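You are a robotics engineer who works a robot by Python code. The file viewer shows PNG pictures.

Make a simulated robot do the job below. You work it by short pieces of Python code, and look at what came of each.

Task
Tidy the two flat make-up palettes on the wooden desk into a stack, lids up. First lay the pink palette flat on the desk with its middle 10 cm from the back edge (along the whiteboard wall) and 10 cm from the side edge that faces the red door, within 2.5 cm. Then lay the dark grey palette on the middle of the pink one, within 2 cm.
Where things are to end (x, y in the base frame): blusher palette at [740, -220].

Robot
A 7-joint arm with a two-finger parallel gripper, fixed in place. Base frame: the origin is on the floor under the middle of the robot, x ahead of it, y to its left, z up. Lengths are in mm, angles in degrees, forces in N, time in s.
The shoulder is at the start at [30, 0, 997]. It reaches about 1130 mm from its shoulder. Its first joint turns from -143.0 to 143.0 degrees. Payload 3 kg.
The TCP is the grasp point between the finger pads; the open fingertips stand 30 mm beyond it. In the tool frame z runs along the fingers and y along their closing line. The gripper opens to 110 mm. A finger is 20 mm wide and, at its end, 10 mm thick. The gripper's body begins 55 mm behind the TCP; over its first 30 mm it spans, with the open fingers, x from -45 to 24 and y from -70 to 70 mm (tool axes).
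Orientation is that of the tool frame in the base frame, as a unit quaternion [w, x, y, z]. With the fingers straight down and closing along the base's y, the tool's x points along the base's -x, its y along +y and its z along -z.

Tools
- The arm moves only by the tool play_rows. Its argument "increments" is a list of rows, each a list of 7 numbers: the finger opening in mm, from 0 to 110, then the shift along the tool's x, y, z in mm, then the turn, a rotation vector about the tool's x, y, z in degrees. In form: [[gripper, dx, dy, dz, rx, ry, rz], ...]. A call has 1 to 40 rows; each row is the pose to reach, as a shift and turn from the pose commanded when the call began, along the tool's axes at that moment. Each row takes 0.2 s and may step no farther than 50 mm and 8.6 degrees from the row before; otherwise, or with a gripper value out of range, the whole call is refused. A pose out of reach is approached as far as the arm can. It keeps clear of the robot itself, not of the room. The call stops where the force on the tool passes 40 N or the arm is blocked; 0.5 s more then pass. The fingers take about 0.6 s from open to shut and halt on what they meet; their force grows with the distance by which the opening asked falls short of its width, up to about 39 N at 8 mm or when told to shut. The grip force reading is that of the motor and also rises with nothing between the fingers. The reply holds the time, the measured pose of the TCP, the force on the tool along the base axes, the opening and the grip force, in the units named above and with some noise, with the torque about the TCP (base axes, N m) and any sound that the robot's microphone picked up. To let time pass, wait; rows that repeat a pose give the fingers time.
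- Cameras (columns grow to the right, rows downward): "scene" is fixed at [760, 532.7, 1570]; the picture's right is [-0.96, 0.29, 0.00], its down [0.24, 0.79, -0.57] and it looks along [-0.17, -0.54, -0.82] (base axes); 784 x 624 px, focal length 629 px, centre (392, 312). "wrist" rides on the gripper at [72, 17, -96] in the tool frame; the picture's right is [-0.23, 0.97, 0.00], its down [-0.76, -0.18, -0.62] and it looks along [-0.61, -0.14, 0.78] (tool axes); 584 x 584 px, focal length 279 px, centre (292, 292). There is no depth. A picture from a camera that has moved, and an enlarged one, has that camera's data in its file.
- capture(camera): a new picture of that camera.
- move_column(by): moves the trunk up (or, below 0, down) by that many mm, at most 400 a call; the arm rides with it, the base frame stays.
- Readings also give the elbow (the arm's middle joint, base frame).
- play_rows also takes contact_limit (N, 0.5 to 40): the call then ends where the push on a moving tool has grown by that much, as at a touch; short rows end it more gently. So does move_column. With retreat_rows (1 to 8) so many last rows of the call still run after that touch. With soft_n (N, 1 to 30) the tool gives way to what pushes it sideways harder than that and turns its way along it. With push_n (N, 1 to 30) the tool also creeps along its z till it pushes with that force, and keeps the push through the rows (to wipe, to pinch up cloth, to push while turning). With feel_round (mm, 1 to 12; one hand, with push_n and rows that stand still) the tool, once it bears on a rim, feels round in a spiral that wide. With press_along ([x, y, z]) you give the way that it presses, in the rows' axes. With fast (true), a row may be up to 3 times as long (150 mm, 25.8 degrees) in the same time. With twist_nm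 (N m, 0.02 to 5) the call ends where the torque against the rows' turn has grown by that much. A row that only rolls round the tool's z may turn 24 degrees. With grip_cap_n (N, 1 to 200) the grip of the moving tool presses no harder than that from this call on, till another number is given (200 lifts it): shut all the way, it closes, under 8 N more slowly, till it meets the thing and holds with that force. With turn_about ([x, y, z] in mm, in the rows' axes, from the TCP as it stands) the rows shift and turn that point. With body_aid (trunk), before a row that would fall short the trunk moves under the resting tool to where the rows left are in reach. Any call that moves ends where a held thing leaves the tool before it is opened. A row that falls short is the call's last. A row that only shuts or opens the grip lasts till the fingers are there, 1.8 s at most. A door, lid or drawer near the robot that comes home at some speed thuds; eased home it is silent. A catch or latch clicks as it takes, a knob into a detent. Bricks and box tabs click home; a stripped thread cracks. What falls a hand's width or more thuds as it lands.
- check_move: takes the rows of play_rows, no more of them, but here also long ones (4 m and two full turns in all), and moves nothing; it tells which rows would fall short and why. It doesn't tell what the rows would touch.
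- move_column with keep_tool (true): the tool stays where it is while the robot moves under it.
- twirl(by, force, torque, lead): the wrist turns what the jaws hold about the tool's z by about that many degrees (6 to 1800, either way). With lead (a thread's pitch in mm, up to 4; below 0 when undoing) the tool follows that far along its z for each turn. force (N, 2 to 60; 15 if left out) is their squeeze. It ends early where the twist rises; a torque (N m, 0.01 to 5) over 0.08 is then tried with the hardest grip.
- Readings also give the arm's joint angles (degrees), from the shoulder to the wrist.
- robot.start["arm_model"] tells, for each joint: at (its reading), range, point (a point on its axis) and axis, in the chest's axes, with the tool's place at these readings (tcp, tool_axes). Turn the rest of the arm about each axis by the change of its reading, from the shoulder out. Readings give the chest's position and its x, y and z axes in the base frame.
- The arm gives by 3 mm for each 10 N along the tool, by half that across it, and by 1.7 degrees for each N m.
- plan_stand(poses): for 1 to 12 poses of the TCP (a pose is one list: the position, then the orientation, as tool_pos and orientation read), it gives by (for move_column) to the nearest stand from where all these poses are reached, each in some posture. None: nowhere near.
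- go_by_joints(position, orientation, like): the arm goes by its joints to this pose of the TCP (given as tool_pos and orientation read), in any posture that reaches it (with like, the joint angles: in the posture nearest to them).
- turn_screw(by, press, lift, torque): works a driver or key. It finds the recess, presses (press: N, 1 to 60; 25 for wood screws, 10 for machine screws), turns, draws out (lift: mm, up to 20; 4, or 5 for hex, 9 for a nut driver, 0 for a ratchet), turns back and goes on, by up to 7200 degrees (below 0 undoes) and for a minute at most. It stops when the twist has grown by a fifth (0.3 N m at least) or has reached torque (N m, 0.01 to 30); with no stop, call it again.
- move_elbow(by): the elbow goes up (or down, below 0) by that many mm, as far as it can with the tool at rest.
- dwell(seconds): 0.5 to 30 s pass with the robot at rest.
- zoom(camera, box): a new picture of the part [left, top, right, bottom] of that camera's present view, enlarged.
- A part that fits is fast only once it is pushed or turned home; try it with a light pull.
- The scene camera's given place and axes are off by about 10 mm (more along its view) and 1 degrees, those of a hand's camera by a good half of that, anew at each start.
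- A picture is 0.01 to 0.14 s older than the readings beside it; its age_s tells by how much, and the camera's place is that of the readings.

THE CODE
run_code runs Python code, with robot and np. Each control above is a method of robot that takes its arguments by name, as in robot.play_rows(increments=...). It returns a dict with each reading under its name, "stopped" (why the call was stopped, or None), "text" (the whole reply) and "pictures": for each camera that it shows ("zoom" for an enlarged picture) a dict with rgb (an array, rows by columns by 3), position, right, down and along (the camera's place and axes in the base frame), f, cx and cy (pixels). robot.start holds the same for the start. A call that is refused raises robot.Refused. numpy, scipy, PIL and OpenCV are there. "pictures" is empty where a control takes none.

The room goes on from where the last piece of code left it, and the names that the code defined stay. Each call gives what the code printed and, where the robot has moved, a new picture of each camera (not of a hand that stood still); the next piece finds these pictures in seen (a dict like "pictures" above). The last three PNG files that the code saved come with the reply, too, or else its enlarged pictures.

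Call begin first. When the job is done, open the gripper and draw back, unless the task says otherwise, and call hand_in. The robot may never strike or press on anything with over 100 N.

Request:
begin()

```text
The code runs in /workdir/runs/start0.
time: 0.0
tool_pos: [565.3, -254.0, 1025.4]
orientation: [0.0, 0.0, 1.0, 0.001]
contact_force: [0.0, -0.4, -0.7]
ft_torque: [-0.01, 0.0, 0.04]
finger_gap: 110.3
gripper_force: 0.0
joint angles: [17.5, 13.9, 7.3, 19.0, -12.3, 20.7, -21.5]
elbow: [387.7, -184.8, 1405.7]
trunk travel left (down, up): [-375.0, 115.0]
chest position: [0.2, 0.3, 1080.8]
chest axes: [[1.0, 0.0002, -0.0006], [-0.0002, 1.0, 0.0], [0.0006, 0.0, 1.0]]
at 0 s; pictures: scene, wrist
```

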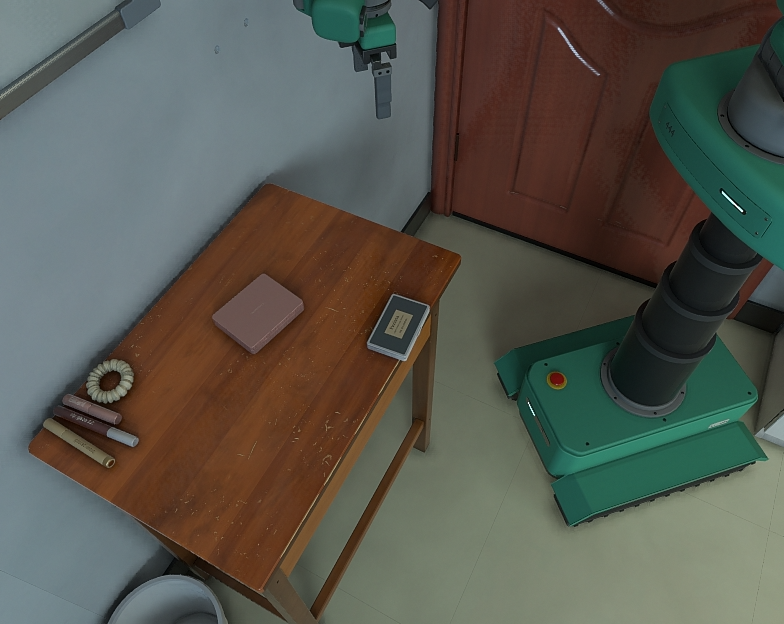

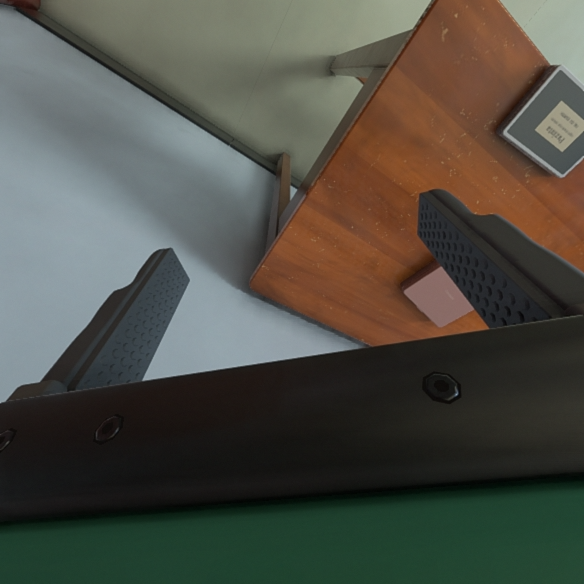

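```python
print({k:v for k,v in robot.start.items() if k not in ('pictures','text')})
for c,p in robot.start['pictures'].items(): print(c,{k:v for k,v in p.items() if k!='rgb'})
from PIL import Image
z1=robot.zoom(camera='scene',box=[195,255,325,365])
z2=robot.zoom(camera='scene',box=[340,275,460,375])
for z in (z1,z2):
    p=z['pictures']['zoom']; print({k:v for k,v in p.items() if k!='rgb'},p['rgb'].shape)
```

```text
{'stopped': None, 'time': 0.0, 'tool_pos': [565.3, -254.0, 1025.4], 'orientation': [0.0, 0.0, 1.0, 0.001], 'contact_force': [0.0, -0.4, -0.7], 'ft_torque': [-0.01, 0.0, 0.04], 'finger_gap': 110.3, 'gripper_force': 0.0, 'joint angles': [17.5, 13.9, 7.3, 19.0, -12.3, 20.7, -21.5], 'elbow': [387.7, -184.8, 1405.7], 'trunk travel left (down, up)': [-375.0, 115.0], 'chest position': [0.2, 0.3, 1080.8], 'chest axes': [[1.0, 0.0002, -0.0006], [-0.0002, 1.0, 0.0], [0.0006, 0.0, 1.0]], 'arm_model': {'at': [17.49, 13.91, 7.3, 18.99, -12.3, 20.66, -21.49], 'range': [[-141.0, 141.0], [-24.0, 37.0], [-36.0, 36.0], [-17.0, 37.0], [-164.0, 164.0], [-39.0, 39.0], [-172.0, 172.0]], 'point': [[29.4, 0.0, -83.5], [77.8, -15.2, 135.1], [166.0, -52.6, 242.1], [384.1, -183.8, 327.5], [443.3, -207.0, 293.7], [563.1, -254.1, 142.7], [563.1, -254.1, 82.7]], 'axis': [[0.0006, 0.0, -1.0], [0.9016, 2.8613, 0.0004], [1.4247, -0.4487, -1.33], [1.8028, 3.4903, 0.7536], [0.8216, -0.323, -0.4697], [1.0979, 2.7919, 0.0008], [0.0004, 0.0001, -1.0]], 'slides': [False, False, False, False, False, False, False], 'tcp': [563.2, -254.0, -52.3], 'tool_axes': [[-1.0, -0.0003, -0.0004], [-0.0003, 1.0, 0.0001], [0.0004, 0.0001, -1.0]]}}
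scene {'position': array([ 760. ,  532.7, 1570. ]), 'right': array([-0.9558,  0.2939,  0.    ]), 'down': array([ 0.2419,  0.7869, -0.5676]), 'along': array([-0.1668, -0.5426, -0.8233]), 'f': 628.6, 'cx': 392.0, 'cy': 312.0, 'age_s': 0.115}
wrist {'position': array([ 491.7, -236.9, 1120.4]), 'right': array([ 2.263e-01,  9.741e-01, -5.000e-04]), 'down': array([ 0.7631, -0.1769,  0.6216]), 'along': array([ 0.6054, -0.141 , -0.7834]), 'f': 279.3, 'cx': 292.0, 'cy': 292.0, 'age_s': 0.122}
{'position': array([ 760. ,  532.7, 1570. ]), 'right': array([-0.9558,  0.2939,  0.    ]), 'down': array([ 0.2419,  0.7869, -0.5676]), 'along': array([-0.1668, -0.5426, -0.8233]), 'f': 3565.9, 'cx': 1140.8, 'cy': 323.3, 'age_s': 0.115} (624, 784, 3)
{'position': array([ 760. ,  532.7, 1570. ]), 'right': array([-0.9558,  0.2939,  0.    ]), 'down': array([ 0.2419,  0.7869, -0.5676]), 'along': array([-0.1668, -0.5426, -0.8233]), 'f': 3922.5, 'cx': 342.1, 'cy': 230.9, 'age_s': 0.115} (624, 784, 3)
at 0 s; pictures: 002_zoom.png, 003_zoom.png
```

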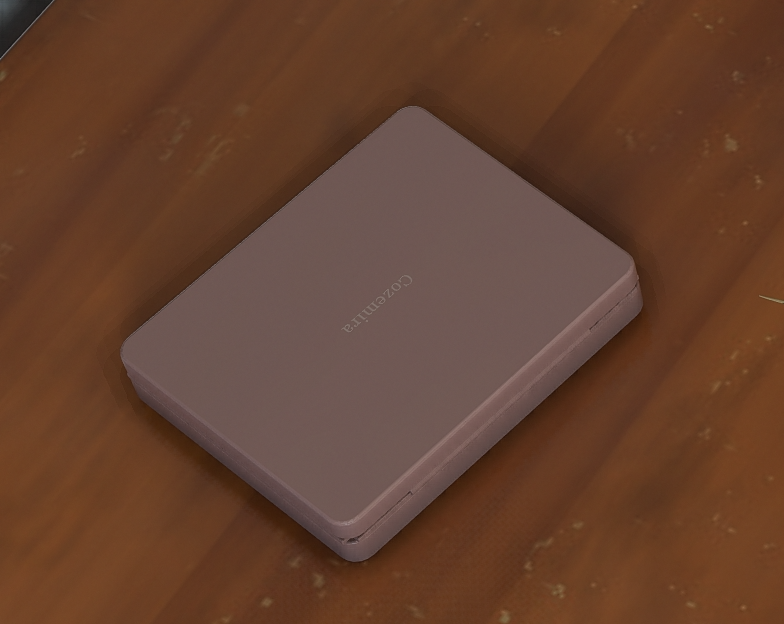

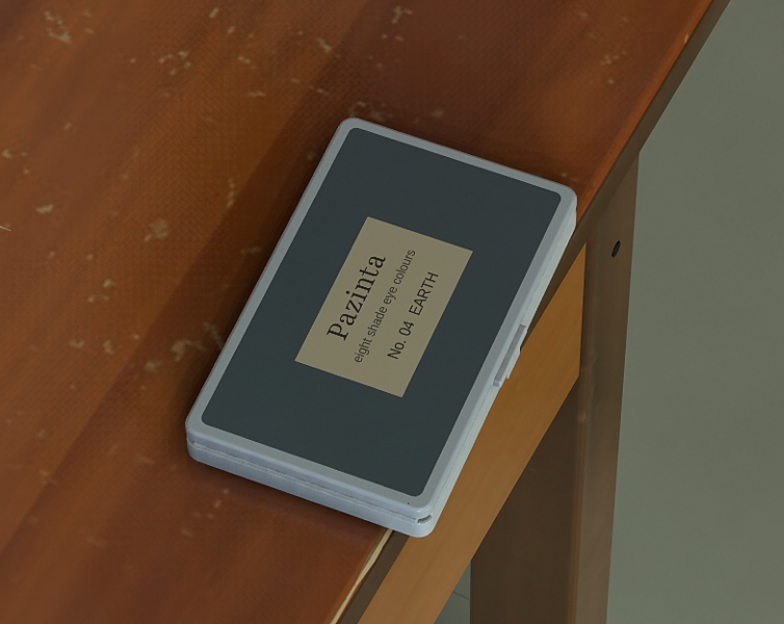

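```python
from scipy.spatial.transform import Rotation as Rot
import cv2
def ray(p,u,v):
    d=np.array(p['along'])+np.array(p['right'])*(u-p['cx'])/p['f']+np.array(p['down'])*(v-p['cy'])/p['f']
    return np.array(p['position'],float),d/np.linalg.norm(d)
def onz(p,u,v,z):
    o,d=ray(p,u,v); return o+d*(z-o[2])/d[2]
def tri(*obs):
    A=np.zeros((3,3));b=np.zeros(3);rs=[ray(*x) for x in obs]
    for o,d in rs:
        M=np.eye(3)-np.outer(d,d);A+=M;b+=M@o
    X=np.linalg.solve(A,b)
    return X.round(1),[round(float(np.linalg.norm(np.cross(X-o,d))),1) for o,d in rs]
def proj(p,X):
    d=np.array(X)-p['position'];z=d@p['along']
    return np.array([p['cx']+p['f']*(d@p['right'])/z,p['cy']+p['f']*(d@p['down'])/z])
S0=robot.start['pictures']['scene'];W0=robot.start['pictures']['wrist']
Z1=z1['pictures']['zoom'];Z2=z2['pictures']['zoom']
print('desk corner',tri((S0,267,182),(W0,249,287)))
print('grey corner',tri((Z2,350,116),(W0,499,131)))
print('grey corner',tri((Z2,579,190),(W0,558,64)))
print('grey corner',tri((Z2,183,432),(W0,561,178)))
print('pink',tri((Z1,412,102),(W0,440,327)),tri((Z1,640,265),(W0,402,291)))
for z in (730,750,770):
    print(z,[onz(S0,u,v,z).round() for u,v in [(267,182),(462,255),(262,592),(27,449)]])
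z3=robot.zoom(camera='wrist',box=[470,40,584,200])
```

```text
desk corner (array([ 735.1, -359.6,  757.8]), [11.0, 11.0])
grey corner (array([589.7, -27.5, 772.4]), [3.8, 3.8])
grey corner (array([541.9,  13.3, 774.8]), [2.9, 2.9])
grey corner (array([656.6,  52.2, 777. ]), [4.7, 4.7])
pink (array([787.5, -90.5, 842.5]), [22.4, 22.4]) (array([ 755.9, -103.1,  762.7]), [48.5, 48.5])
730 [array([ 728., -376.,  730.]), array([ 439., -100.,  730.]), array([868., 335., 730.]), array([1151.,   52.,  730.])]
750 [array([ 729., -355.,  750.]), array([446., -85., 750.]), array([866., 340., 750.]), array([1142.,   64.,  750.])]
770 [array([ 730., -333.,  770.]), array([454., -70., 770.]), array([863., 345., 770.]), array([1132.,   75.,  770.])]
at 0 s; pictures: 004_zoom.png
```

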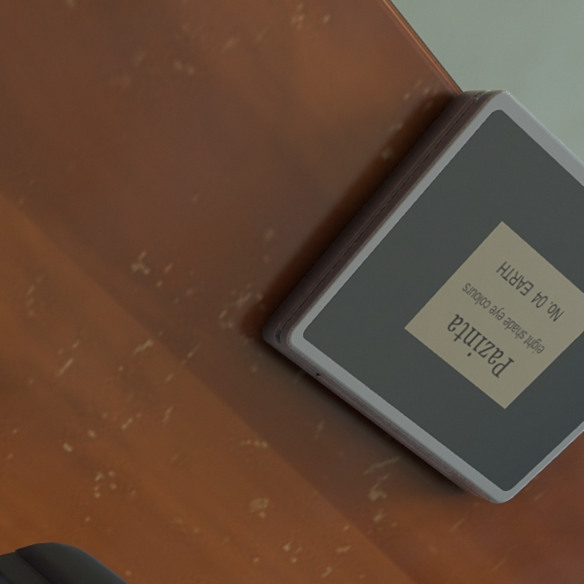

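```python
for z in (765,775):
    P=np.array([onz(Z1,u,v,z) for u,v in [(412,99),(642,265),(347,531),(114,354)]])
    G=np.array([onz(Z2,u,v,z) for u,v in [(348,114),(582,190),(428,521),(182,432)]])
    for Q in (P,G):
        print(Q.round(),Q.mean(0).round(1),[ (round(np.linalg.norm(Q[i]-Q[i-1])),round(np.degrees(np.arctan2(*(Q[i]-Q[i-1])[1::-1])),1)) for i in range(4)])
z=robot.zoom(camera='scene',box=[220,150,340,240])
z=robot.zoom(camera='scene',box=[355,325,425,375])
```

```text
[[ 774. -134.  765.]
 [ 723.  -57.  765.]
 [ 816.    4.  765.]
 [ 867.  -70.  765.]] [795.2 -64.3 765. ] [(113, np.float64(-145.9)), (92, np.float64(123.3)), (112, np.float64(33.4)), (90, np.float64(-55.7))]
[[585. -32. 765.]
 [536.   8. 765.]
 [602.  88. 765.]
 [651.  47. 765.]] [593.4  27.8 765. ] [(103, np.float64(-130.0)), (63, np.float64(141.0)), (104, np.float64(50.4)), (64, np.float64(-39.9))]
[[ 773. -126.  775.]
 [ 724.  -50.  775.]
 [ 816.   11.  775.]
 [ 866.  -63.  775.]] [794.8 -56.9 775. ] [(112, np.float64(-145.9)), (90, np.float64(123.3)), (110, np.float64(33.4)), (89, np.float64(-55.7))]
[[587. -25. 775.]
 [538.  14. 775.]
 [604.  94. 775.]
 [652.  53. 775.]] [595.5  34.  775. ] [(102, np.float64(-130.0)), (63, np.float64(141.0)), (103, np.float64(50.4)), (63, np.float64(-39.9))]
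at 0 s; pictures: 005_zoom.png, 006_zoom.png
```

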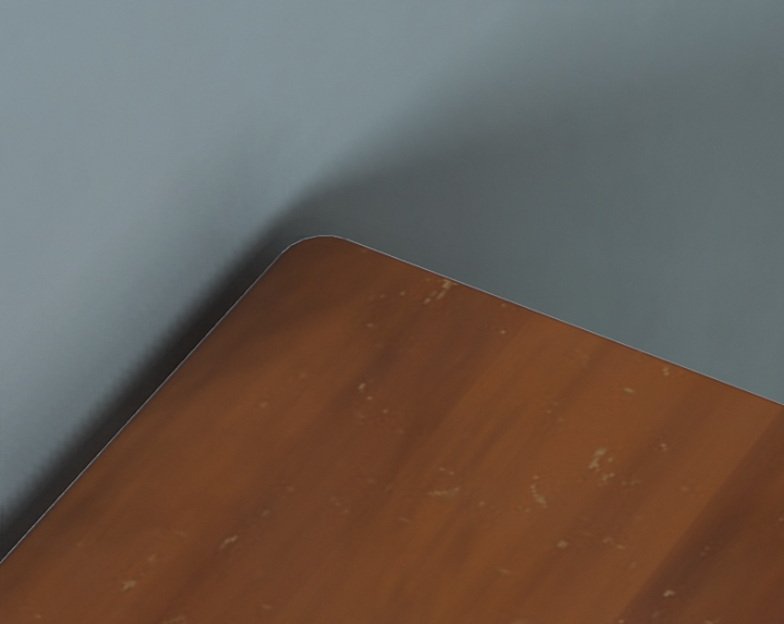

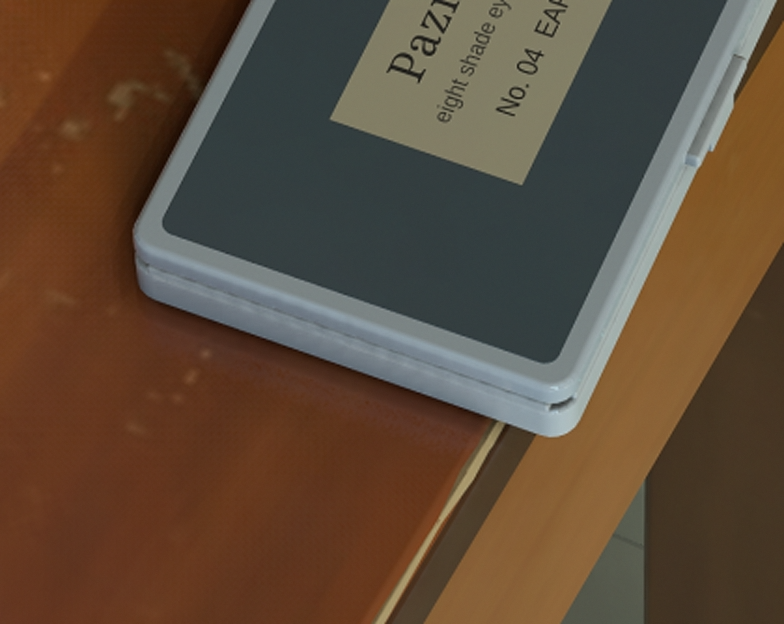

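```python
st=dict(robot.start)
def Rq(q): return Rot.from_quat([q[1],q[2],q[3],q[0]])
def qR(R): q=R.as_quat(); return [q[3],q[0],q[1],q[2]]
Rdown=Rot.from_matrix(np.diag([-1.,1,-1]))
def Ryaw(a): return Rot.from_euler('z',a,degrees=True)*Rdown
def show(r):
    print({k:r.get(k) for k in ('stopped','time','tool_pos','orientation','contact_force','ft_torque','finger_gap','gripper_force','joint angles','elbow')})
    R=Rq(r['orientation']).as_matrix(); print(' yaw',round(np.degrees(np.arctan2(-R[0,1],R[1,1])),2),'z',R[:,2].round(4))
    for l in r['text'].split('\n'):
        if any(w in l.lower() for w in ('sound','heard','short','stop','thud','click')): print('  >',l)
def rows_to(pos,R,g,step=35,astep=6,hold=0):
    p0=np.array(st['tool_pos']);R0=Rq(st['orientation'])
    d=R0.inv().apply(np.array(pos,float)-p0); rv=(R0.inv()*R).as_rotvec(degrees=True)
    n=int(max(1,np.ceil(np.linalg.norm(d)/step),np.ceil(np.linalg.norm(rv)/astep)))
    rows=[[float(g)]+list(map(float,d*i/n))+list(map(float,rv*i/n)) for i in range(1,n+1)]
    return rows+[rows[-1]]*hold
def play(rows,**kw):
    global st
    r=robot.play_rows(increments=rows,**kw); st=r; show(r); return r
def go(pos,R,g,step=35,astep=6,hold=0,**kw): return play(rows_to(pos,R,g,step,astep,hold),**kw)
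# whiteboard corner on the wall plane
n=np.array([-.707,.707,0]);C=np.array([745,-365,755.])
for uv in [(160,5),(130,28),(0,120)]:
    o,d=ray(S0,*uv); print((o+d*((C-o)@n)/(d@n)).round())
rows=rows_to([770,-70,930],Ryaw(33.3),110)
print(robot.check_move(increments=rows)['text'])
print(robot.plan_stand(poses=[[795,-57,785]+qR(Ryaw(33.3)),[740,-220,785]+qR(Ryaw(33.3)),[740,-220,785]+qR(Ryaw(-45)),[595,34,785]+qR(Ryaw(50))])['text'])
```

```text
[ 814. -296. 1133.]
[ 854. -256. 1132.]
[ 997. -113. 1136.]
every row is in reach
by: -100.0
at 0 s; pictures: scene, wrist
```

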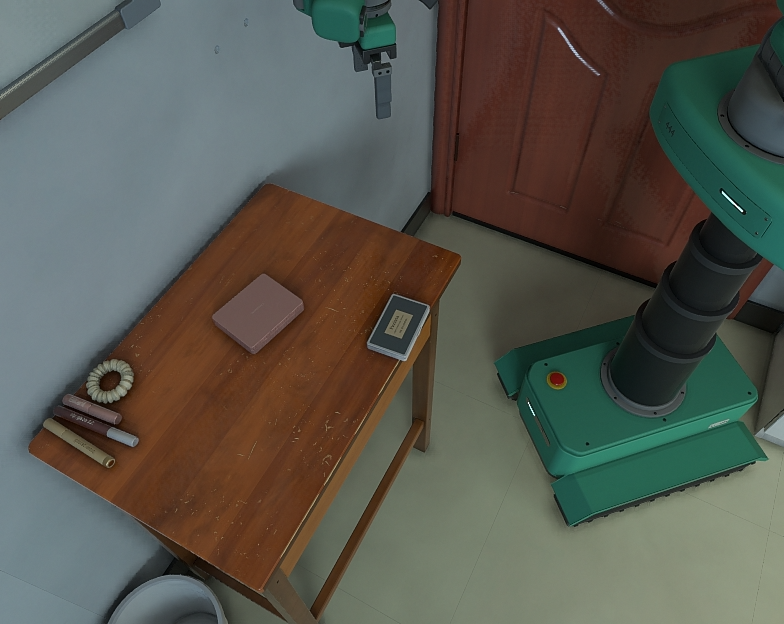

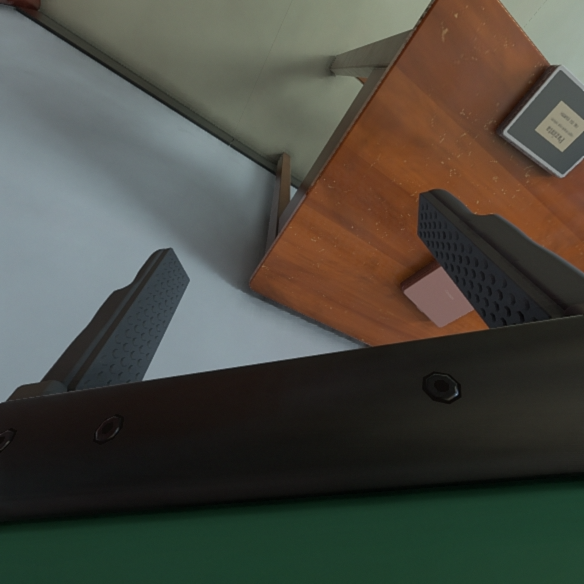

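```python
st=robot.move_column(by=-100); show(st)
r=go([785,-62,900],Ryaw(33.3),110,hold=1)
```

```text
{'stopped': None, 'time': 1.8, 'tool_pos': [563.8, -254.7, 926.3], 'orientation': [0.0, 0.0, 1.0, 0.001], 'contact_force': [-0.1, 0.3, 0.1], 'ft_torque': [0.0, 0.02, 0.0], 'finger_gap': 110.3, 'gripper_force': 0.1, 'joint angles': [17.2, 13.9, 7.5, 19.0, -12.7, 20.7, -21.4], 'elbow': [384.4, -184.5, 1307.1]}
 yaw -0.0 z [ 0.     0.002 -1.   ]
{'stopped': None, 'time': 5.1, 'tool_pos': [785.7, -61.4, 901.1], 'orientation': [-0.001, -0.287, 0.958, -0.003], 'contact_force': [0.2, -0.4, 0.4], 'ft_torque': [-0.03, 0.01, 0.01], 'finger_gap': 110.3, 'gripper_force': 0.0, 'joint angles': [2.7, 27.2, 1.3, -0.8, -0.7, 33.8, -38.7], 'elbow': [546.0, -38.1, 1155.5]}
 yaw 33.36 z [-2.0e-04 -6.3e-03 -1.0e+00]
at 5 s; pictures: scene, wrist
```

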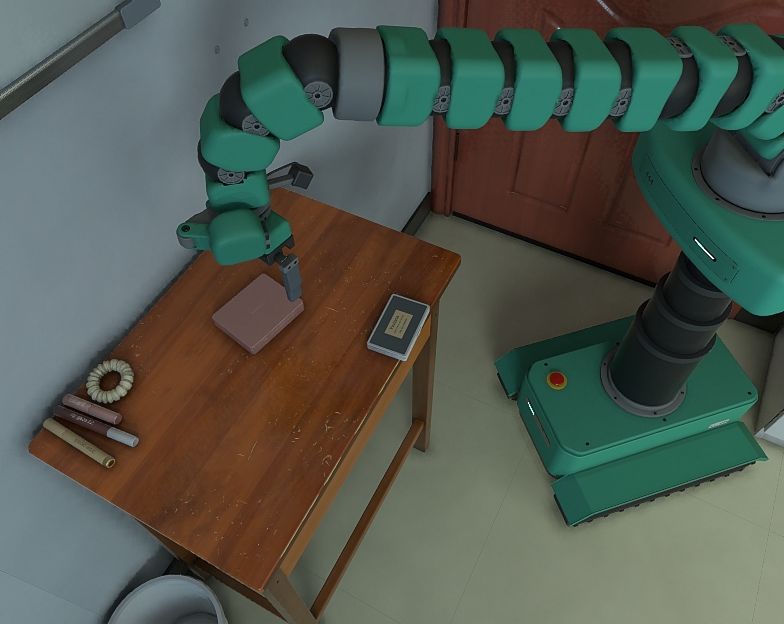

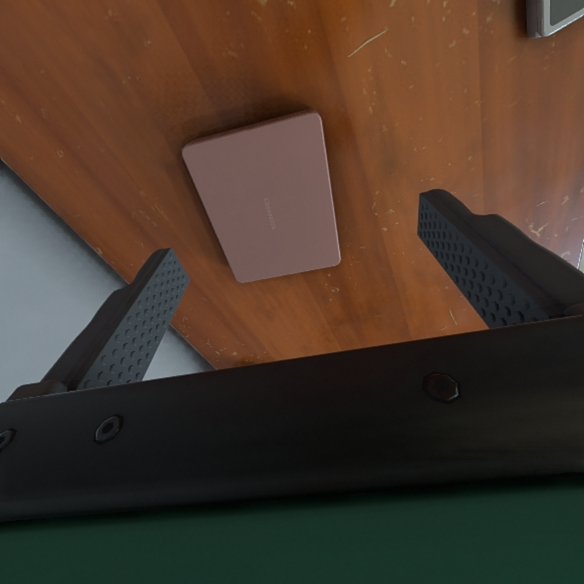

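```python
W1=seen['wrist'];S1=seen['scene']
z=robot.zoom(camera='wrist',box=[160,95,360,295]); ZW1=z['pictures']['zoom']
z=robot.zoom(camera='scene',box=[150,120,350,320]); ZS1=z['pictures']['zoom']
print({k:v for k,v in ZW1.items() if k!='rgb'})
```

```text
{'position': array([716.6, -87.3, 995.1]), 'right': array([-0.3465,  0.9381, -0.0059]), 'down': array([0.7323, 0.2745, 0.6232]), 'along': array([ 0.5863,  0.2116, -0.782 ]), 'f': 815.6, 'cx': 385.4, 'cy': 575.2, 'age_s': 0.123}
at 5 s; pictures: 013_zoom.png, 014_zoom.png
```

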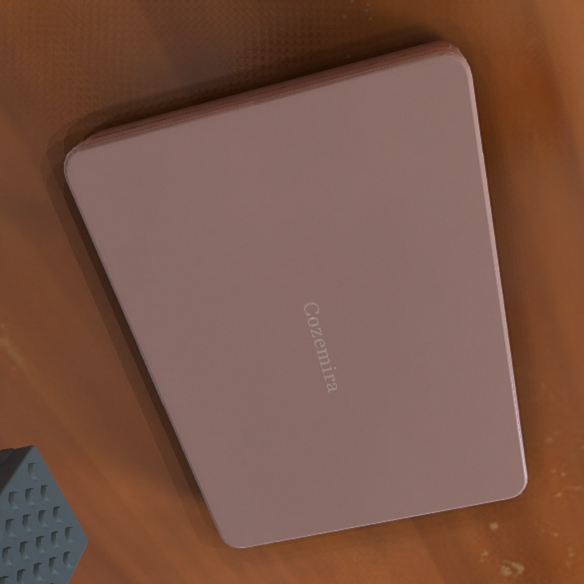

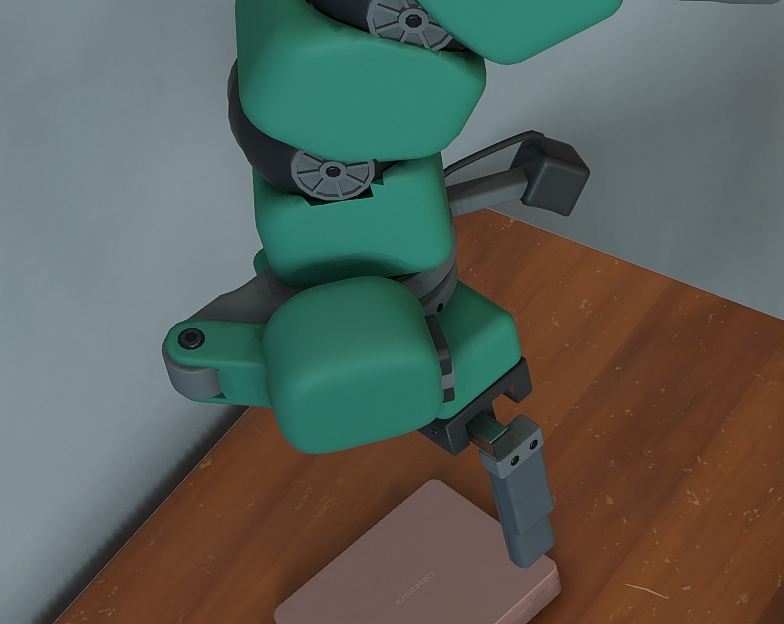

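```python
wc=[(61,156),(466,47),(528,494),(230,551)]; sc=[(412,99),(642,265),(347,531),(114,354)]
for a,b in zip(wc,sc): print(tri((ZW1,*a),(Z1,*b)))
def rect(p,c,z):
    Q=np.array([onz(p,u,v,z) for u,v in c]); print(z,Q.mean(0).round(1),[ (round(np.linalg.norm(Q[i]-Q[i-1]),1),round(float(np.degrees(np.arctan2(*(Q[i]-Q[i-1])[1::-1]))),1)) for i in range(4)]); return Q
for zz in (760,770,780): rect(ZW1,wc,zz)
r=go([700,-90,900],Ryaw(33.3),110,hold=1)
W2=robot.capture(camera='wrist')['pictures']['wrist']
```

```text
(array([ 782. , -146.9,  758.4]), [10.1, 10.1])
(array([727.6, -61.7, 760. ]), [4.5, 4.5])
(array([824.3,   5.6, 775.6]), [9.6, 9.6])
(array([875.2, -73.6, 776.7]), [12.9, 12.9])
760 [816.9 -71.2 760. ] [(np.float64(132.4), -147.1), (np.float64(107.4), 123.3), (np.float64(131.8), 33.0), (np.float64(107.6), -56.4)]
770 [812.6 -71.8 770. ] [(np.float64(126.8), -147.1), (np.float64(102.8), 123.3), (np.float64(126.2), 33.0), (np.float64(103.0), -56.4)]
780 [808.4 -72.5 780. ] [(np.float64(121.1), -147.1), (np.float64(98.2), 123.3), (np.float64(120.6), 33.0), (np.float64(98.4), -56.4)]
{'stopped': None, 'time': 6.4, 'tool_pos': [698.0, -90.4, 899.6], 'orientation': [-0.001, -0.287, 0.958, 0.0], 'contact_force': [0.0, 1.0, 0.6], 'ft_torque': [-0.03, 0.01, 0.02], 'finger_gap': 110.3, 'gripper_force': 0.1, 'joint angles': [13.0, 19.2, -4.0, 12.3, 4.6, 24.3, -40.9], 'elbow': [489.4, -61.8, 1248.3]}
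 yaw 33.35 z [-1.9e-03 -6.0e-04 -1.0e+00]
at 6 s; pictures: scene, wrist
```

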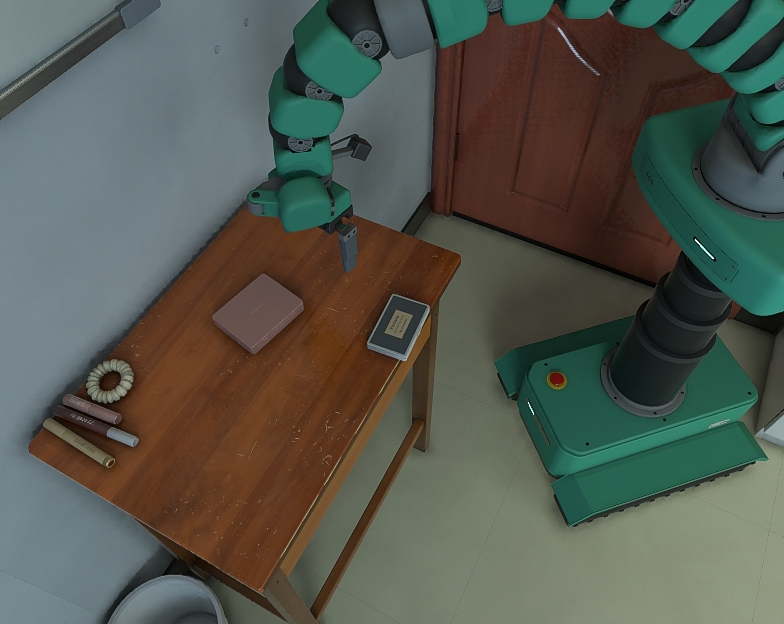

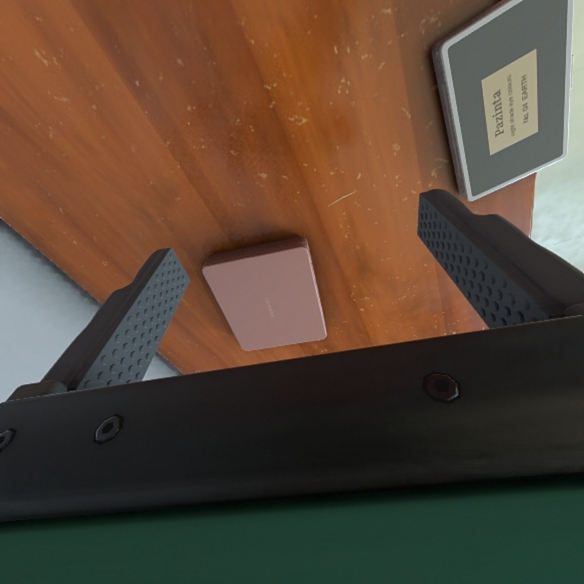

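```python
z=robot.zoom(camera='wrist',box=[190,220,340,370]); ZW2=z['pictures']['zoom']
z=robot.zoom(camera='wrist',box=[384,0,584,200]); ZG2=z['pictures']['zoom']
for zz in (790,800,810): rect(ZW1,wc,zz); rect(Z1,sc,zz)
```

```text
790 [804.1 -73.2 790. ] [(np.float64(115.5), -147.1), (np.float64(93.7), 123.3), (np.float64(115.0), 33.0), (np.float64(93.8), -56.4)]
790 [794.1 -45.8 790. ] [(np.float64(109.7), -145.9), (np.float64(88.8), 123.3), (np.float64(108.1), 33.4), (np.float64(87.5), -55.7)]
800 [799.8 -73.9 800. ] [(np.float64(109.9), -147.1), (np.float64(89.1), 123.3), (np.float64(109.4), 33.0), (np.float64(89.3), -56.4)]
800 [793.7 -38.4 800. ] [(np.float64(108.3), -145.9), (np.float64(87.6), 123.3), (np.float64(106.7), 33.4), (np.float64(86.4), -55.7)]
810 [795.6 -74.6 810. ] [(np.float64(104.2), -147.1), (np.float64(84.5), 123.3), (np.float64(103.8), 33.0), (np.float64(84.7), -56.4)]
810 [793.2 -31.  810. ] [(np.float64(106.9), -145.9), (np.float64(86.5), 123.3), (np.float64(105.3), 33.4), (np.float64(85.3), -55.7)]
at 6 s; pictures: 018_zoom.png, 019_zoom.png
```

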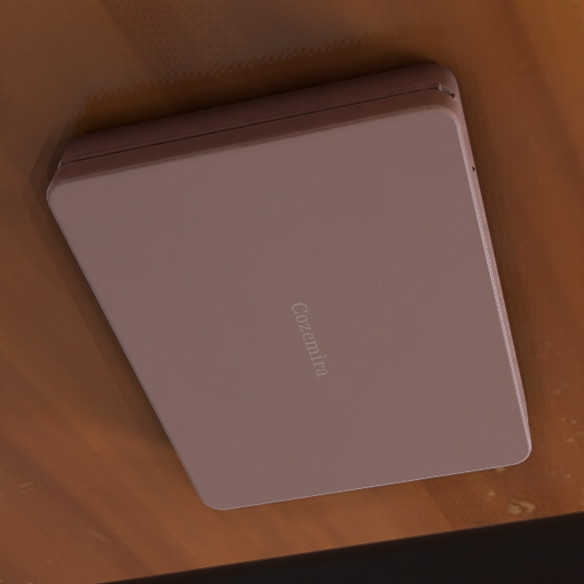

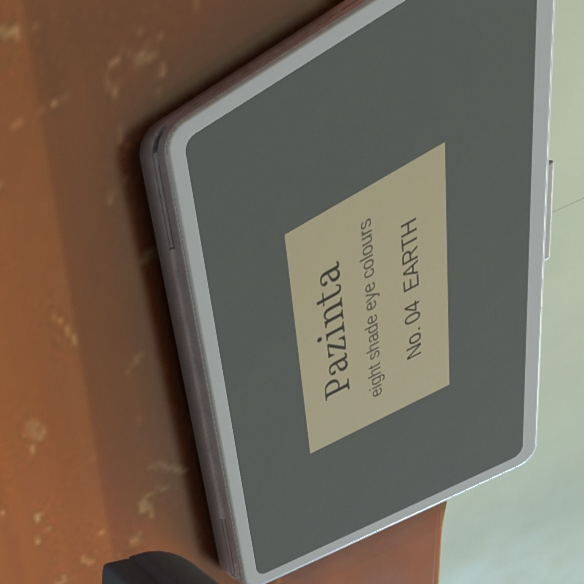

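```python
wc2=[(42,187),(458,102),(535,460),(207,513)]
for a,b in zip(wc,wc2): print(tri((ZW1,*a),(ZW2,*b)))
print(tri((ZW1,311,302),(ZW2,297,303)),tri((ZW1,333,392),(ZW2,322,377)))
ZG0=z3['pictures']['zoom']
lab2=[(285,235),(444,142),(449,384),(310,453)]
labS=[(367,217),(473,251),(402,397),(295,361)]
print('label',tri((ZG2,285,235),(ZG0,404,327)),tri((ZG2,444,142),(ZG0,501,221)),tri((ZG2,310,453),(ZG0,506,408)))
for a,b in zip(lab2,labS): print(tri((ZG2,*a),(Z2,*b)))
```

```text
(array([ 779.6, -142. ,  795.6]), [0.2, 0.2])
(array([729.5, -65.1, 794.6]), [0.8, 0.8])
(array([824.2,  -3.8, 794. ]), [0.6, 0.6])
(array([873.5, -81.3, 796.3]), [0.2, 0.2])
(array([791.3, -80.3, 796.4]), [0.1, 0.1]) (array([812.1, -67.7, 796.7]), [0.3, 0.3])
label (array([595. ,  -7.8, 791.6]), [2.5, 2.5]) (array([573.7,  10.2, 791.2]), [2.5, 2.5]) (array([624.7,  28.4, 790.3]), [2.6, 2.6])
(array([591.3,   2. , 768. ]), [0.9, 0.9])
(array([568.8,  20.5, 769.6]), [0.1, 0.1])
(array([600.3,  57.6, 772.3]), [1.4, 1.4])
(array([622.7,  39.1, 771. ]), [2.4, 2.4])
at 6 s; pictures: none, as the robot has not moved
```

```python
R=Rq(st['orientation']);p=np.array(st['tool_pos'])
for y in (-55,55):
    for x in (10,-10):
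        print(x,y,proj(W2,p+R.apply([x,y,30])).round(1))
print(R.inv().apply(W2['position']-p))
z=robot.zoom(camera='wrist',box=[120,220,220,320]); ZF1=z['pictures']['zoom']
z=robot.zoom(camera='wrist',box=[390,170,490,270]); ZF2=z['pictures']['zoom']
```

```text
10 -55 [182.1 257.7]
-10 -55 [198.8 287.4]
10 55 [401.2 211. ]
-10 55 [400.7 248.1]
[ 71.75733152  17.71821936 -93.65254976]
at 6 s; pictures: 020_zoom.png, 021_zoom.png
```

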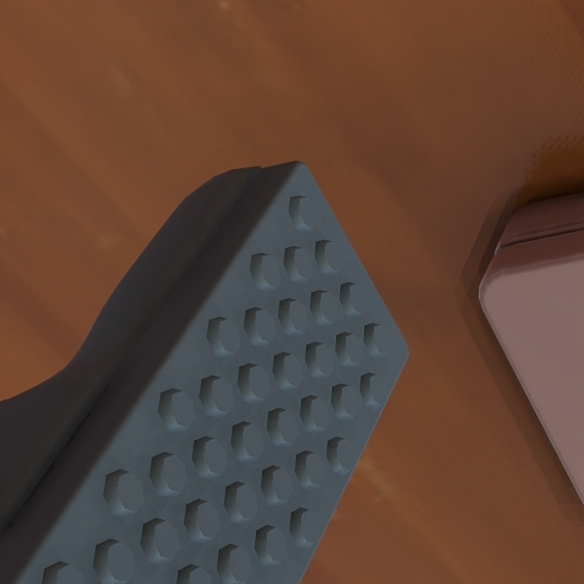

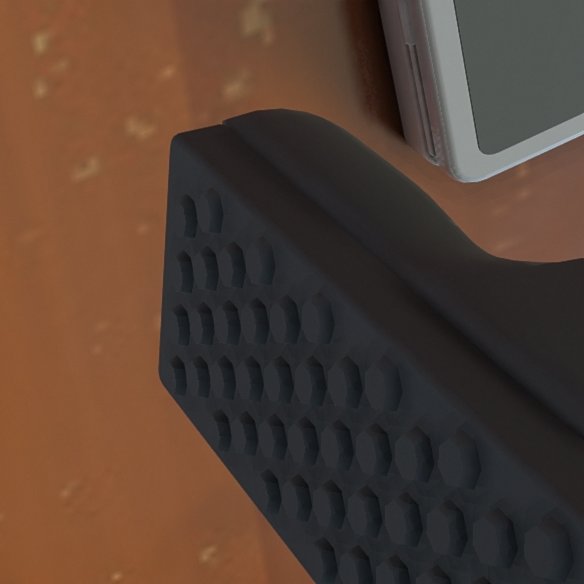

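```python
def tool_ray(pic,u,v):
    o,d=ray(pic,u,v); return R.inv().apply(o-p),R.inv().apply(d)
obs=[(ZF1,301,161),(ZF1,409,352),(ZF2,172,135),(ZF2,159,378)]
for zz in (10,15,20,25,30):
    print(zz,[(lambda o,d:(o+d*(zz-o[2])/d[2]).round(1)[:2])(*tool_ray(*x)) for x in obs])
```

```text
10 [array([ 25.6, -45.3]), array([  8. , -45.4]), array([25.6, 55.5]), array([ 8.1, 55.5])]
15 [array([ 23.3, -48.3]), array([  4.9, -48.4]), array([23.3, 57.3]), array([ 5. , 57.3])]
20 [array([ 21.1, -51.4]), array([  1.8, -51.5]), array([21.1, 59.1]), array([ 2. , 59.1])]
25 [array([ 18.9, -54.4]), array([ -1.3, -54.5]), array([18.9, 61. ]), array([-1.1, 60.9])]
30 [array([ 16.6, -57.4]), array([ -4.3, -57.6]), array([16.6, 62.8]), array([-4.2, 62.8])]
at 6 s; pictures: none, as the robot has not moved
```

```python
views={}
def snap(name):
    global st
    c=robot.capture(camera='wrist'); 
    views[name]=dict(W=c['pictures']['wrist'],p=np.array(st['tool_pos']),R=Rq(st['orientation']))
    return views[name]
views['v2']=dict(W=W2,p=p.copy(),R=R)
r=go([700,-80,900],Ryaw(-35),110,hold=2)
snap('v3'); S3=robot.capture(camera='scene')['pictures']['scene']
```

```text
{'stopped': None, 'time': 9.3, 'tool_pos': [700.9, -79.8, 900.5], 'orientation': [0.002, 0.301, 0.954, 0.001], 'contact_force': [0.6, 0.6, 0.4], 'ft_torque': [-0.02, -0.04, 0.02], 'finger_gap': 110.3, 'gripper_force': 0.0, 'joint angles': [10.7, 19.2, -2.9, 12.3, 3.4, 24.3, 28.3], 'elbow': [487.5, -54.6, 1251.8]}
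 yaw -35.02 z [ 4.4e-03  7.0e-04 -1.0e+00]
at 9 s; pictures: scene, wrist
```

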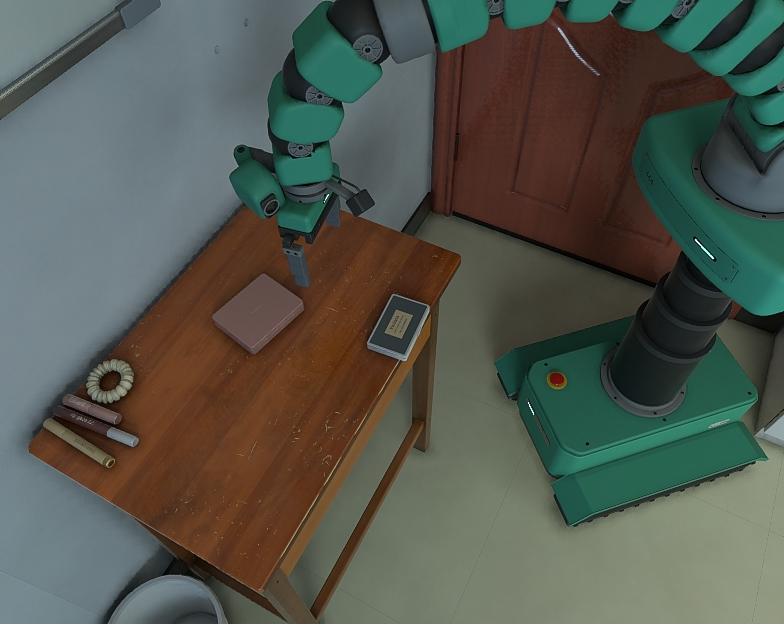

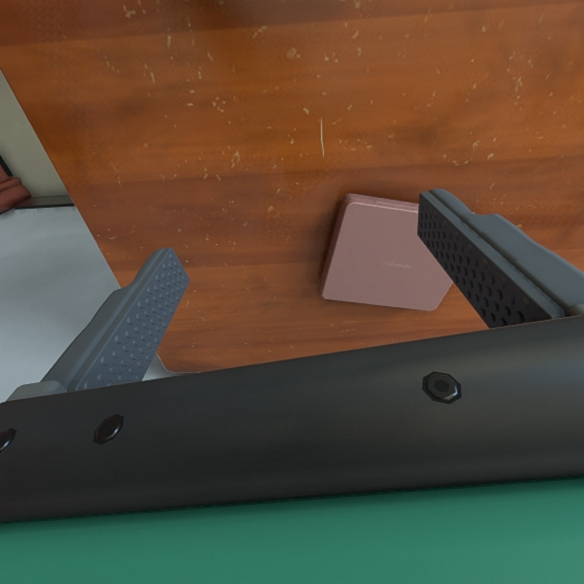

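```python
z=robot.zoom(camera='wrist',box=[305,175,465,335]); ZW3=z['pictures']['zoom']
z=robot.zoom(camera='scene',box=[215,120,385,300]); ZS3=z['pictures']['zoom']
r=go([730,-130,900],Ryaw(0),110,hold=2)
snap('v4'); S4=robot.capture(camera='scene')['pictures']['scene']
Image.fromarray(ZW3['rgb']).save('a.png');Image.fromarray(ZS3['rgb']).save('b.png')
```

```text
{'stopped': None, 'time': 11.3, 'tool_pos': [729.5, -129.8, 898.8], 'orientation': [-0.003, 0.001, 1.0, 0.003], 'contact_force': [-0.3, -0.1, -0.5], 'ft_torque': [-0.02, -0.01, 0.0], 'finger_gap': 110.3, 'gripper_force': 0.0, 'joint angles': [15.0, 22.0, -3.0, 7.8, 2.7, 27.7, -9.7], 'elbow': [506.5, -91.7, 1219.6]}
 yaw -0.12 z [-0.006  0.006 -1.   ]
at 11 s; pictures: scene, wrist, a.png, b.png
```

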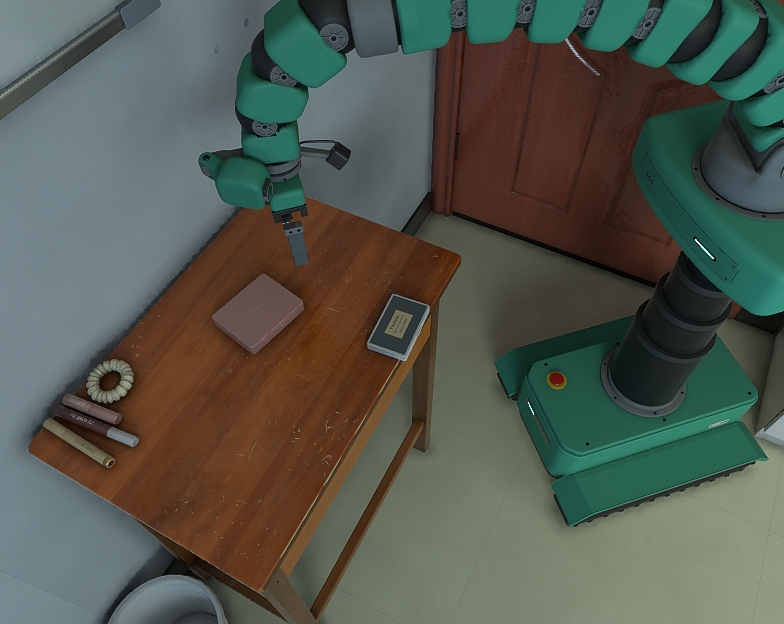

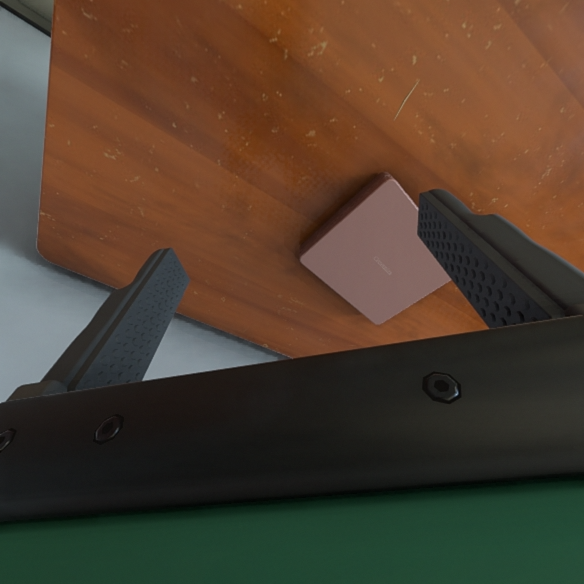

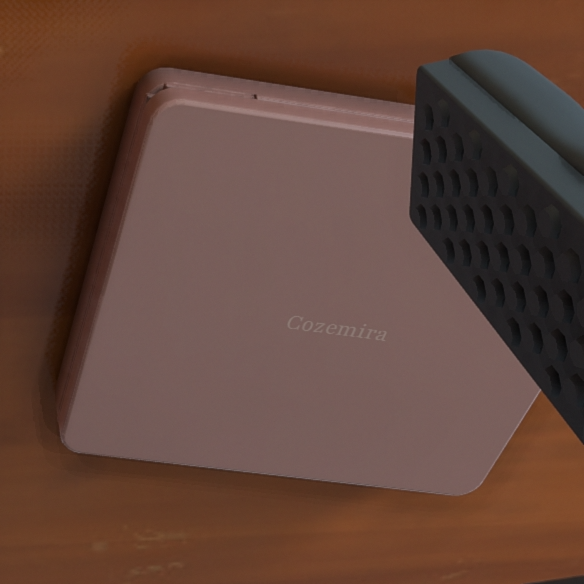

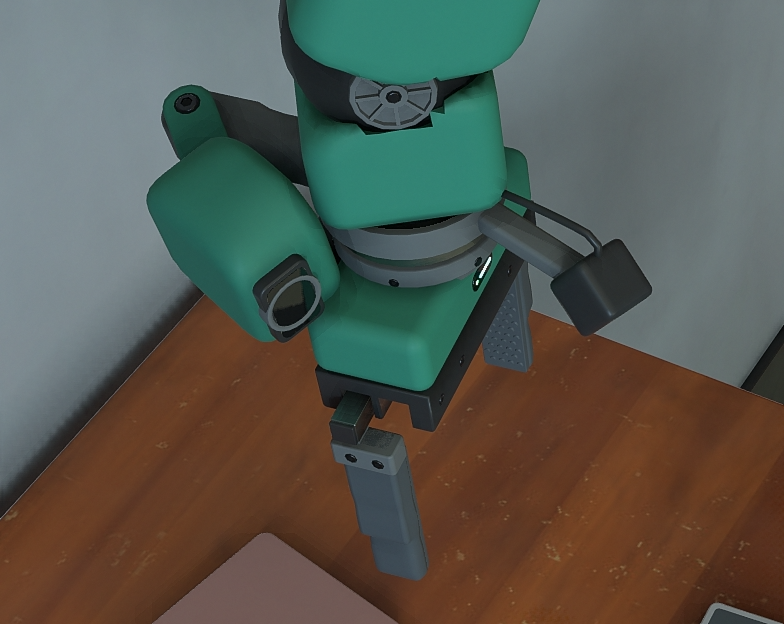

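```python
from scipy.optimize import least_squares
views['v1']=dict(W=W1,p=np.array([785.7,-61.4,901.1]),R=None)
# camera frame -> tool frame (nominal)
def camR(p): return np.array([p['right'],p['down'],p['along']]).T
Rtc=views['v2']['R'].inv().as_matrix()@camR(W2)
def corr(pic,x):
    M=camR(pic); Rt=M@Rtc.T
    q=dict(pic); q['position']=np.array(pic['position'])+Rt@x[:3]
    M2=M@Rot.from_rotvec(x[3:6],degrees=True).as_matrix()
    q['right'],q['down'],q['along']=M2.T; return q
X0,Y0,NX,NY=430,-400,520,560
def ortho(pic,z,s=1.0,X0=X0,Y0=Y0,NX=NX,NY=NY):
    xs,ys=np.meshgrid(X0+np.arange(int(NX*s))/s,Y0+NY-np.arange(int(NY*s))/s)
    d=np.stack([xs,ys,np.full_like(xs,z)],-1)-pic['position']; w=d@pic['along']
    u=pic['cx']+pic['f']*(d@pic['right'])/w; v=pic['cy']+pic['f']*(d@pic['down'])/w
    return cv2.remap(np.ascontiguousarray(pic['rgb']),(u-.5).astype('f4'),(v-.5).astype('f4'),cv2.INTER_CUBIC)
xc0=np.array([-11.5,-3.8,10,0,0,0.])
names=['v1','v2','v3','v4']
Os={n:ortho(corr(views[n]['W'],xc0),768) for n in names}
Image.fromarray(np.vstack([np.hstack([Os['v1'],Os['v2']]),np.hstack([Os['v3'],Os['v4']])])).save('o.png')
```

```text
at 11 s; pictures: o.png
```

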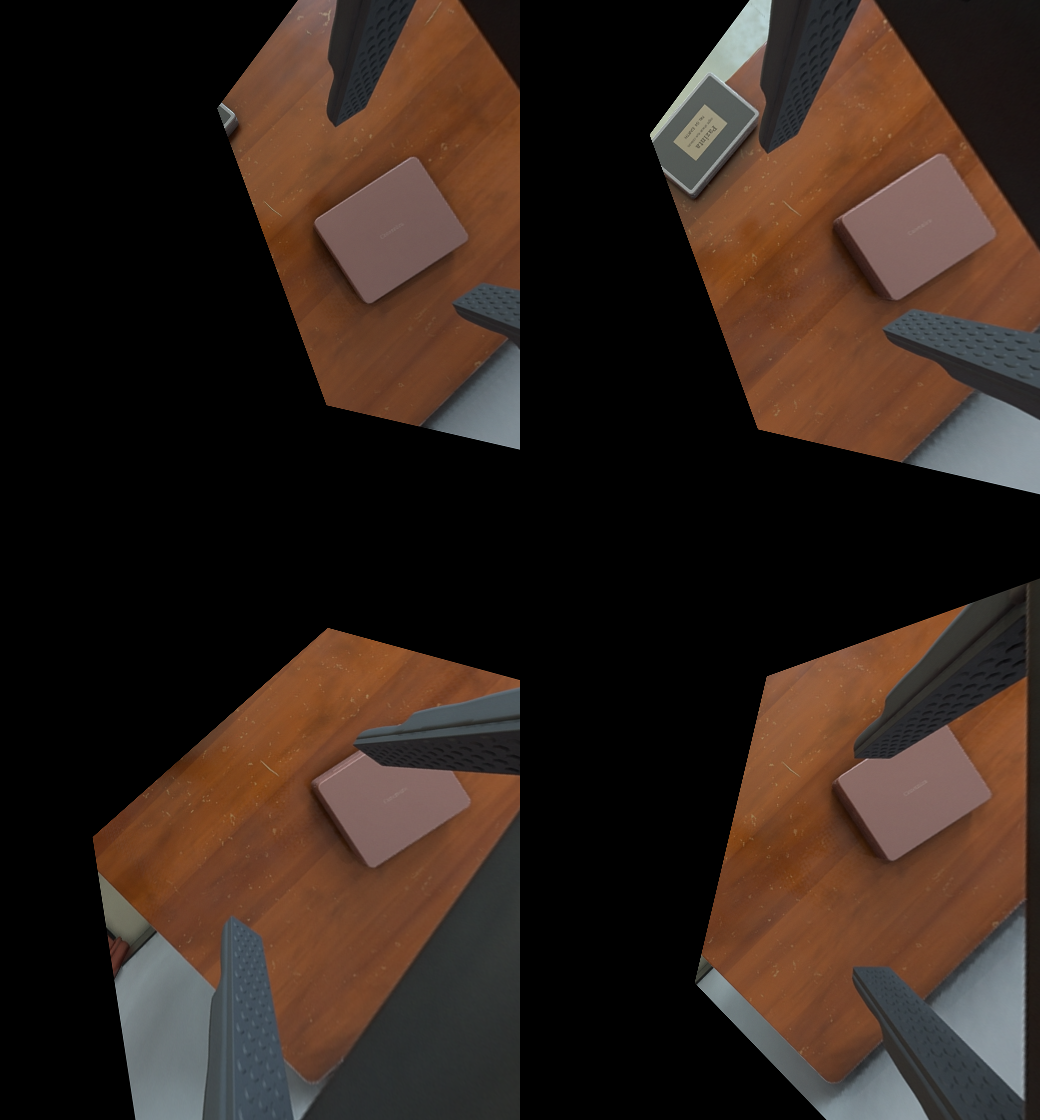

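```python
def hp(im):
    g=cv2.cvtColor(im,cv2.COLOR_RGB2GRAY).astype('f4'); return cv2.GaussianBlur(g,(0,0),0.9)-cv2.GaussianBlur(g,(0,0),5)
def wood(im):
    r_,g_,b_=[im[...,i].astype(float) for i in range(3)]
    m=((r_>70)&(r_>b_*1.7)).astype('u1'); m=cv2.morphologyEx(m,cv2.MORPH_CLOSE,np.ones((7,7)))
    return cv2.erode(m,np.ones((31,31)))
H={n:hp(Os[n]) for n in names};Mk={n:wood(Os[n]) for n in names}
matches=[]
for i,a in enumerate(names):
    for b in names[i+1:]:
        m=Mk[a]&Mk[b]
        pts=cv2.goodFeaturesToTrack(H[a],40,0.05,14,mask=m)
        if pts is None: continue
        k=0
        for u,v in pts[:,0].astype(int):
            if min(u,v)<22 or u>NX-23 or v>NY-23: continue
            c=cv2.matchTemplate(H[b][v-20:v+21,u-20:u+21],H[a][v-12:v+13,u-12:u+13],cv2.TM_CCOEFF_NORMED)
            j,l=np.unravel_index(c.argmax(),c.shape)
            if c.max()<0.7 or not(0<j<16 and 0<l<16): continue
            dj=.5*(c[j-1,l]-c[j+1,l])/(c[j-1,l]-2*c[j,l]+c[j+1,l]);dl=.5*(c[j,l-1]-c[j,l+1])/(c[j,l-1]-2*c[j,l]+c[j,l+1])
            Pa=[X0+u,Y0+NY-v,768];Pb=[X0+u+l+dl-8,Y0+NY-(v+j+dj-8),768]
            matches.append((a,proj(corr(views[a]['W'],xc0),Pa),b,proj(corr(views[b]['W'],xc0),Pb)));k+=1
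        print(a,b,k)
def res(x,wf=1):
    Cs={n:corr(views[n]['W'],x) for n in names}; out=[]
    for a,ua,b,ub in matches: out+=list((onz(Cs[a],*ua,x[6])-onz(Cs[b],*ub,x[6]))[:2])
    for (pic,u,v),t in zip(obs,[(10,-55.15),(-10,-55.15),(10,55.15),(-10,55.15)]):
        o,d=tool_ray(corr(pic,x),u,v); out+=list(wf*((o+d*(30-o[2])/d[2])[:2]-t))
    out+=list(x[3:6]/0.6)
    return np.array(out)
for wf in (0.01,3):
    f=least_squares(res,np.r_[xc0,768],args=(wf,),loss='soft_l1'); print(f.x.round(2),np.sqrt(np.mean(f.fun**2)))
xc=f.x[:6];zd=f.x[6]
for a,b in zip(wc,wc2): print(tri((corr(ZW1,xc),*a),(corr(ZW2,xc),*b)))
print(tri((corr(ZW1,xc),311,302),(corr(ZW2,xc),297,303),(corr(ZW3,xc),287,323)),tri((corr(ZW1,xc),333,392),(corr(ZW2,xc),322,377),(corr(ZW3,xc),387,335)))
```

```text
v1 v2 14
v1 v3 14
v1 v4 27
v2 v3 40
v2 v4 37
v3 v4 40
[-1.0460e+01 -3.1600e+00 -6.0100e+00  7.0000e-02  1.0000e-01  4.9000e-01
  7.8184e+02] 0.1989474961126334
[-1.0690e+01 -3.8300e+00  8.5600e+00  1.1000e-01  2.2000e-01  5.7000e-01
  7.6745e+02] 0.46636665581907066
(array([ 789.5, -138.4,  785.9]), [0.0, 0.0])
(array([739.7, -61.2, 785.9]), [0.6, 0.6])
(array([ 8.349e+02, -3.000e-01,  7.853e+02]), [0.4, 0.4])
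(array([884.2, -78.2, 786.3]), [0.4, 0.4])
(array([801.3, -76.9, 787.7]), [0.2, 0.1, 0.2]) (array([822.9, -64. , 786.6]), [0.2, 0.3, 0.3])
at 11 s; pictures: none, as the robot has not moved
```

```python
z=robot.zoom(camera='wrist',box=[0,0,320,380]); ZE=z['pictures']['zoom']
O=ortho(corr(views['v4']['W'],xc),zd,2,X0=580,Y0=-400,NX=380,NY=300)
Image.fromarray(O).save('o.png'); Image.fromarray(ZE['rgb']).save('e.png')
```

```text
at 11 s; pictures: o.png, e.png
```

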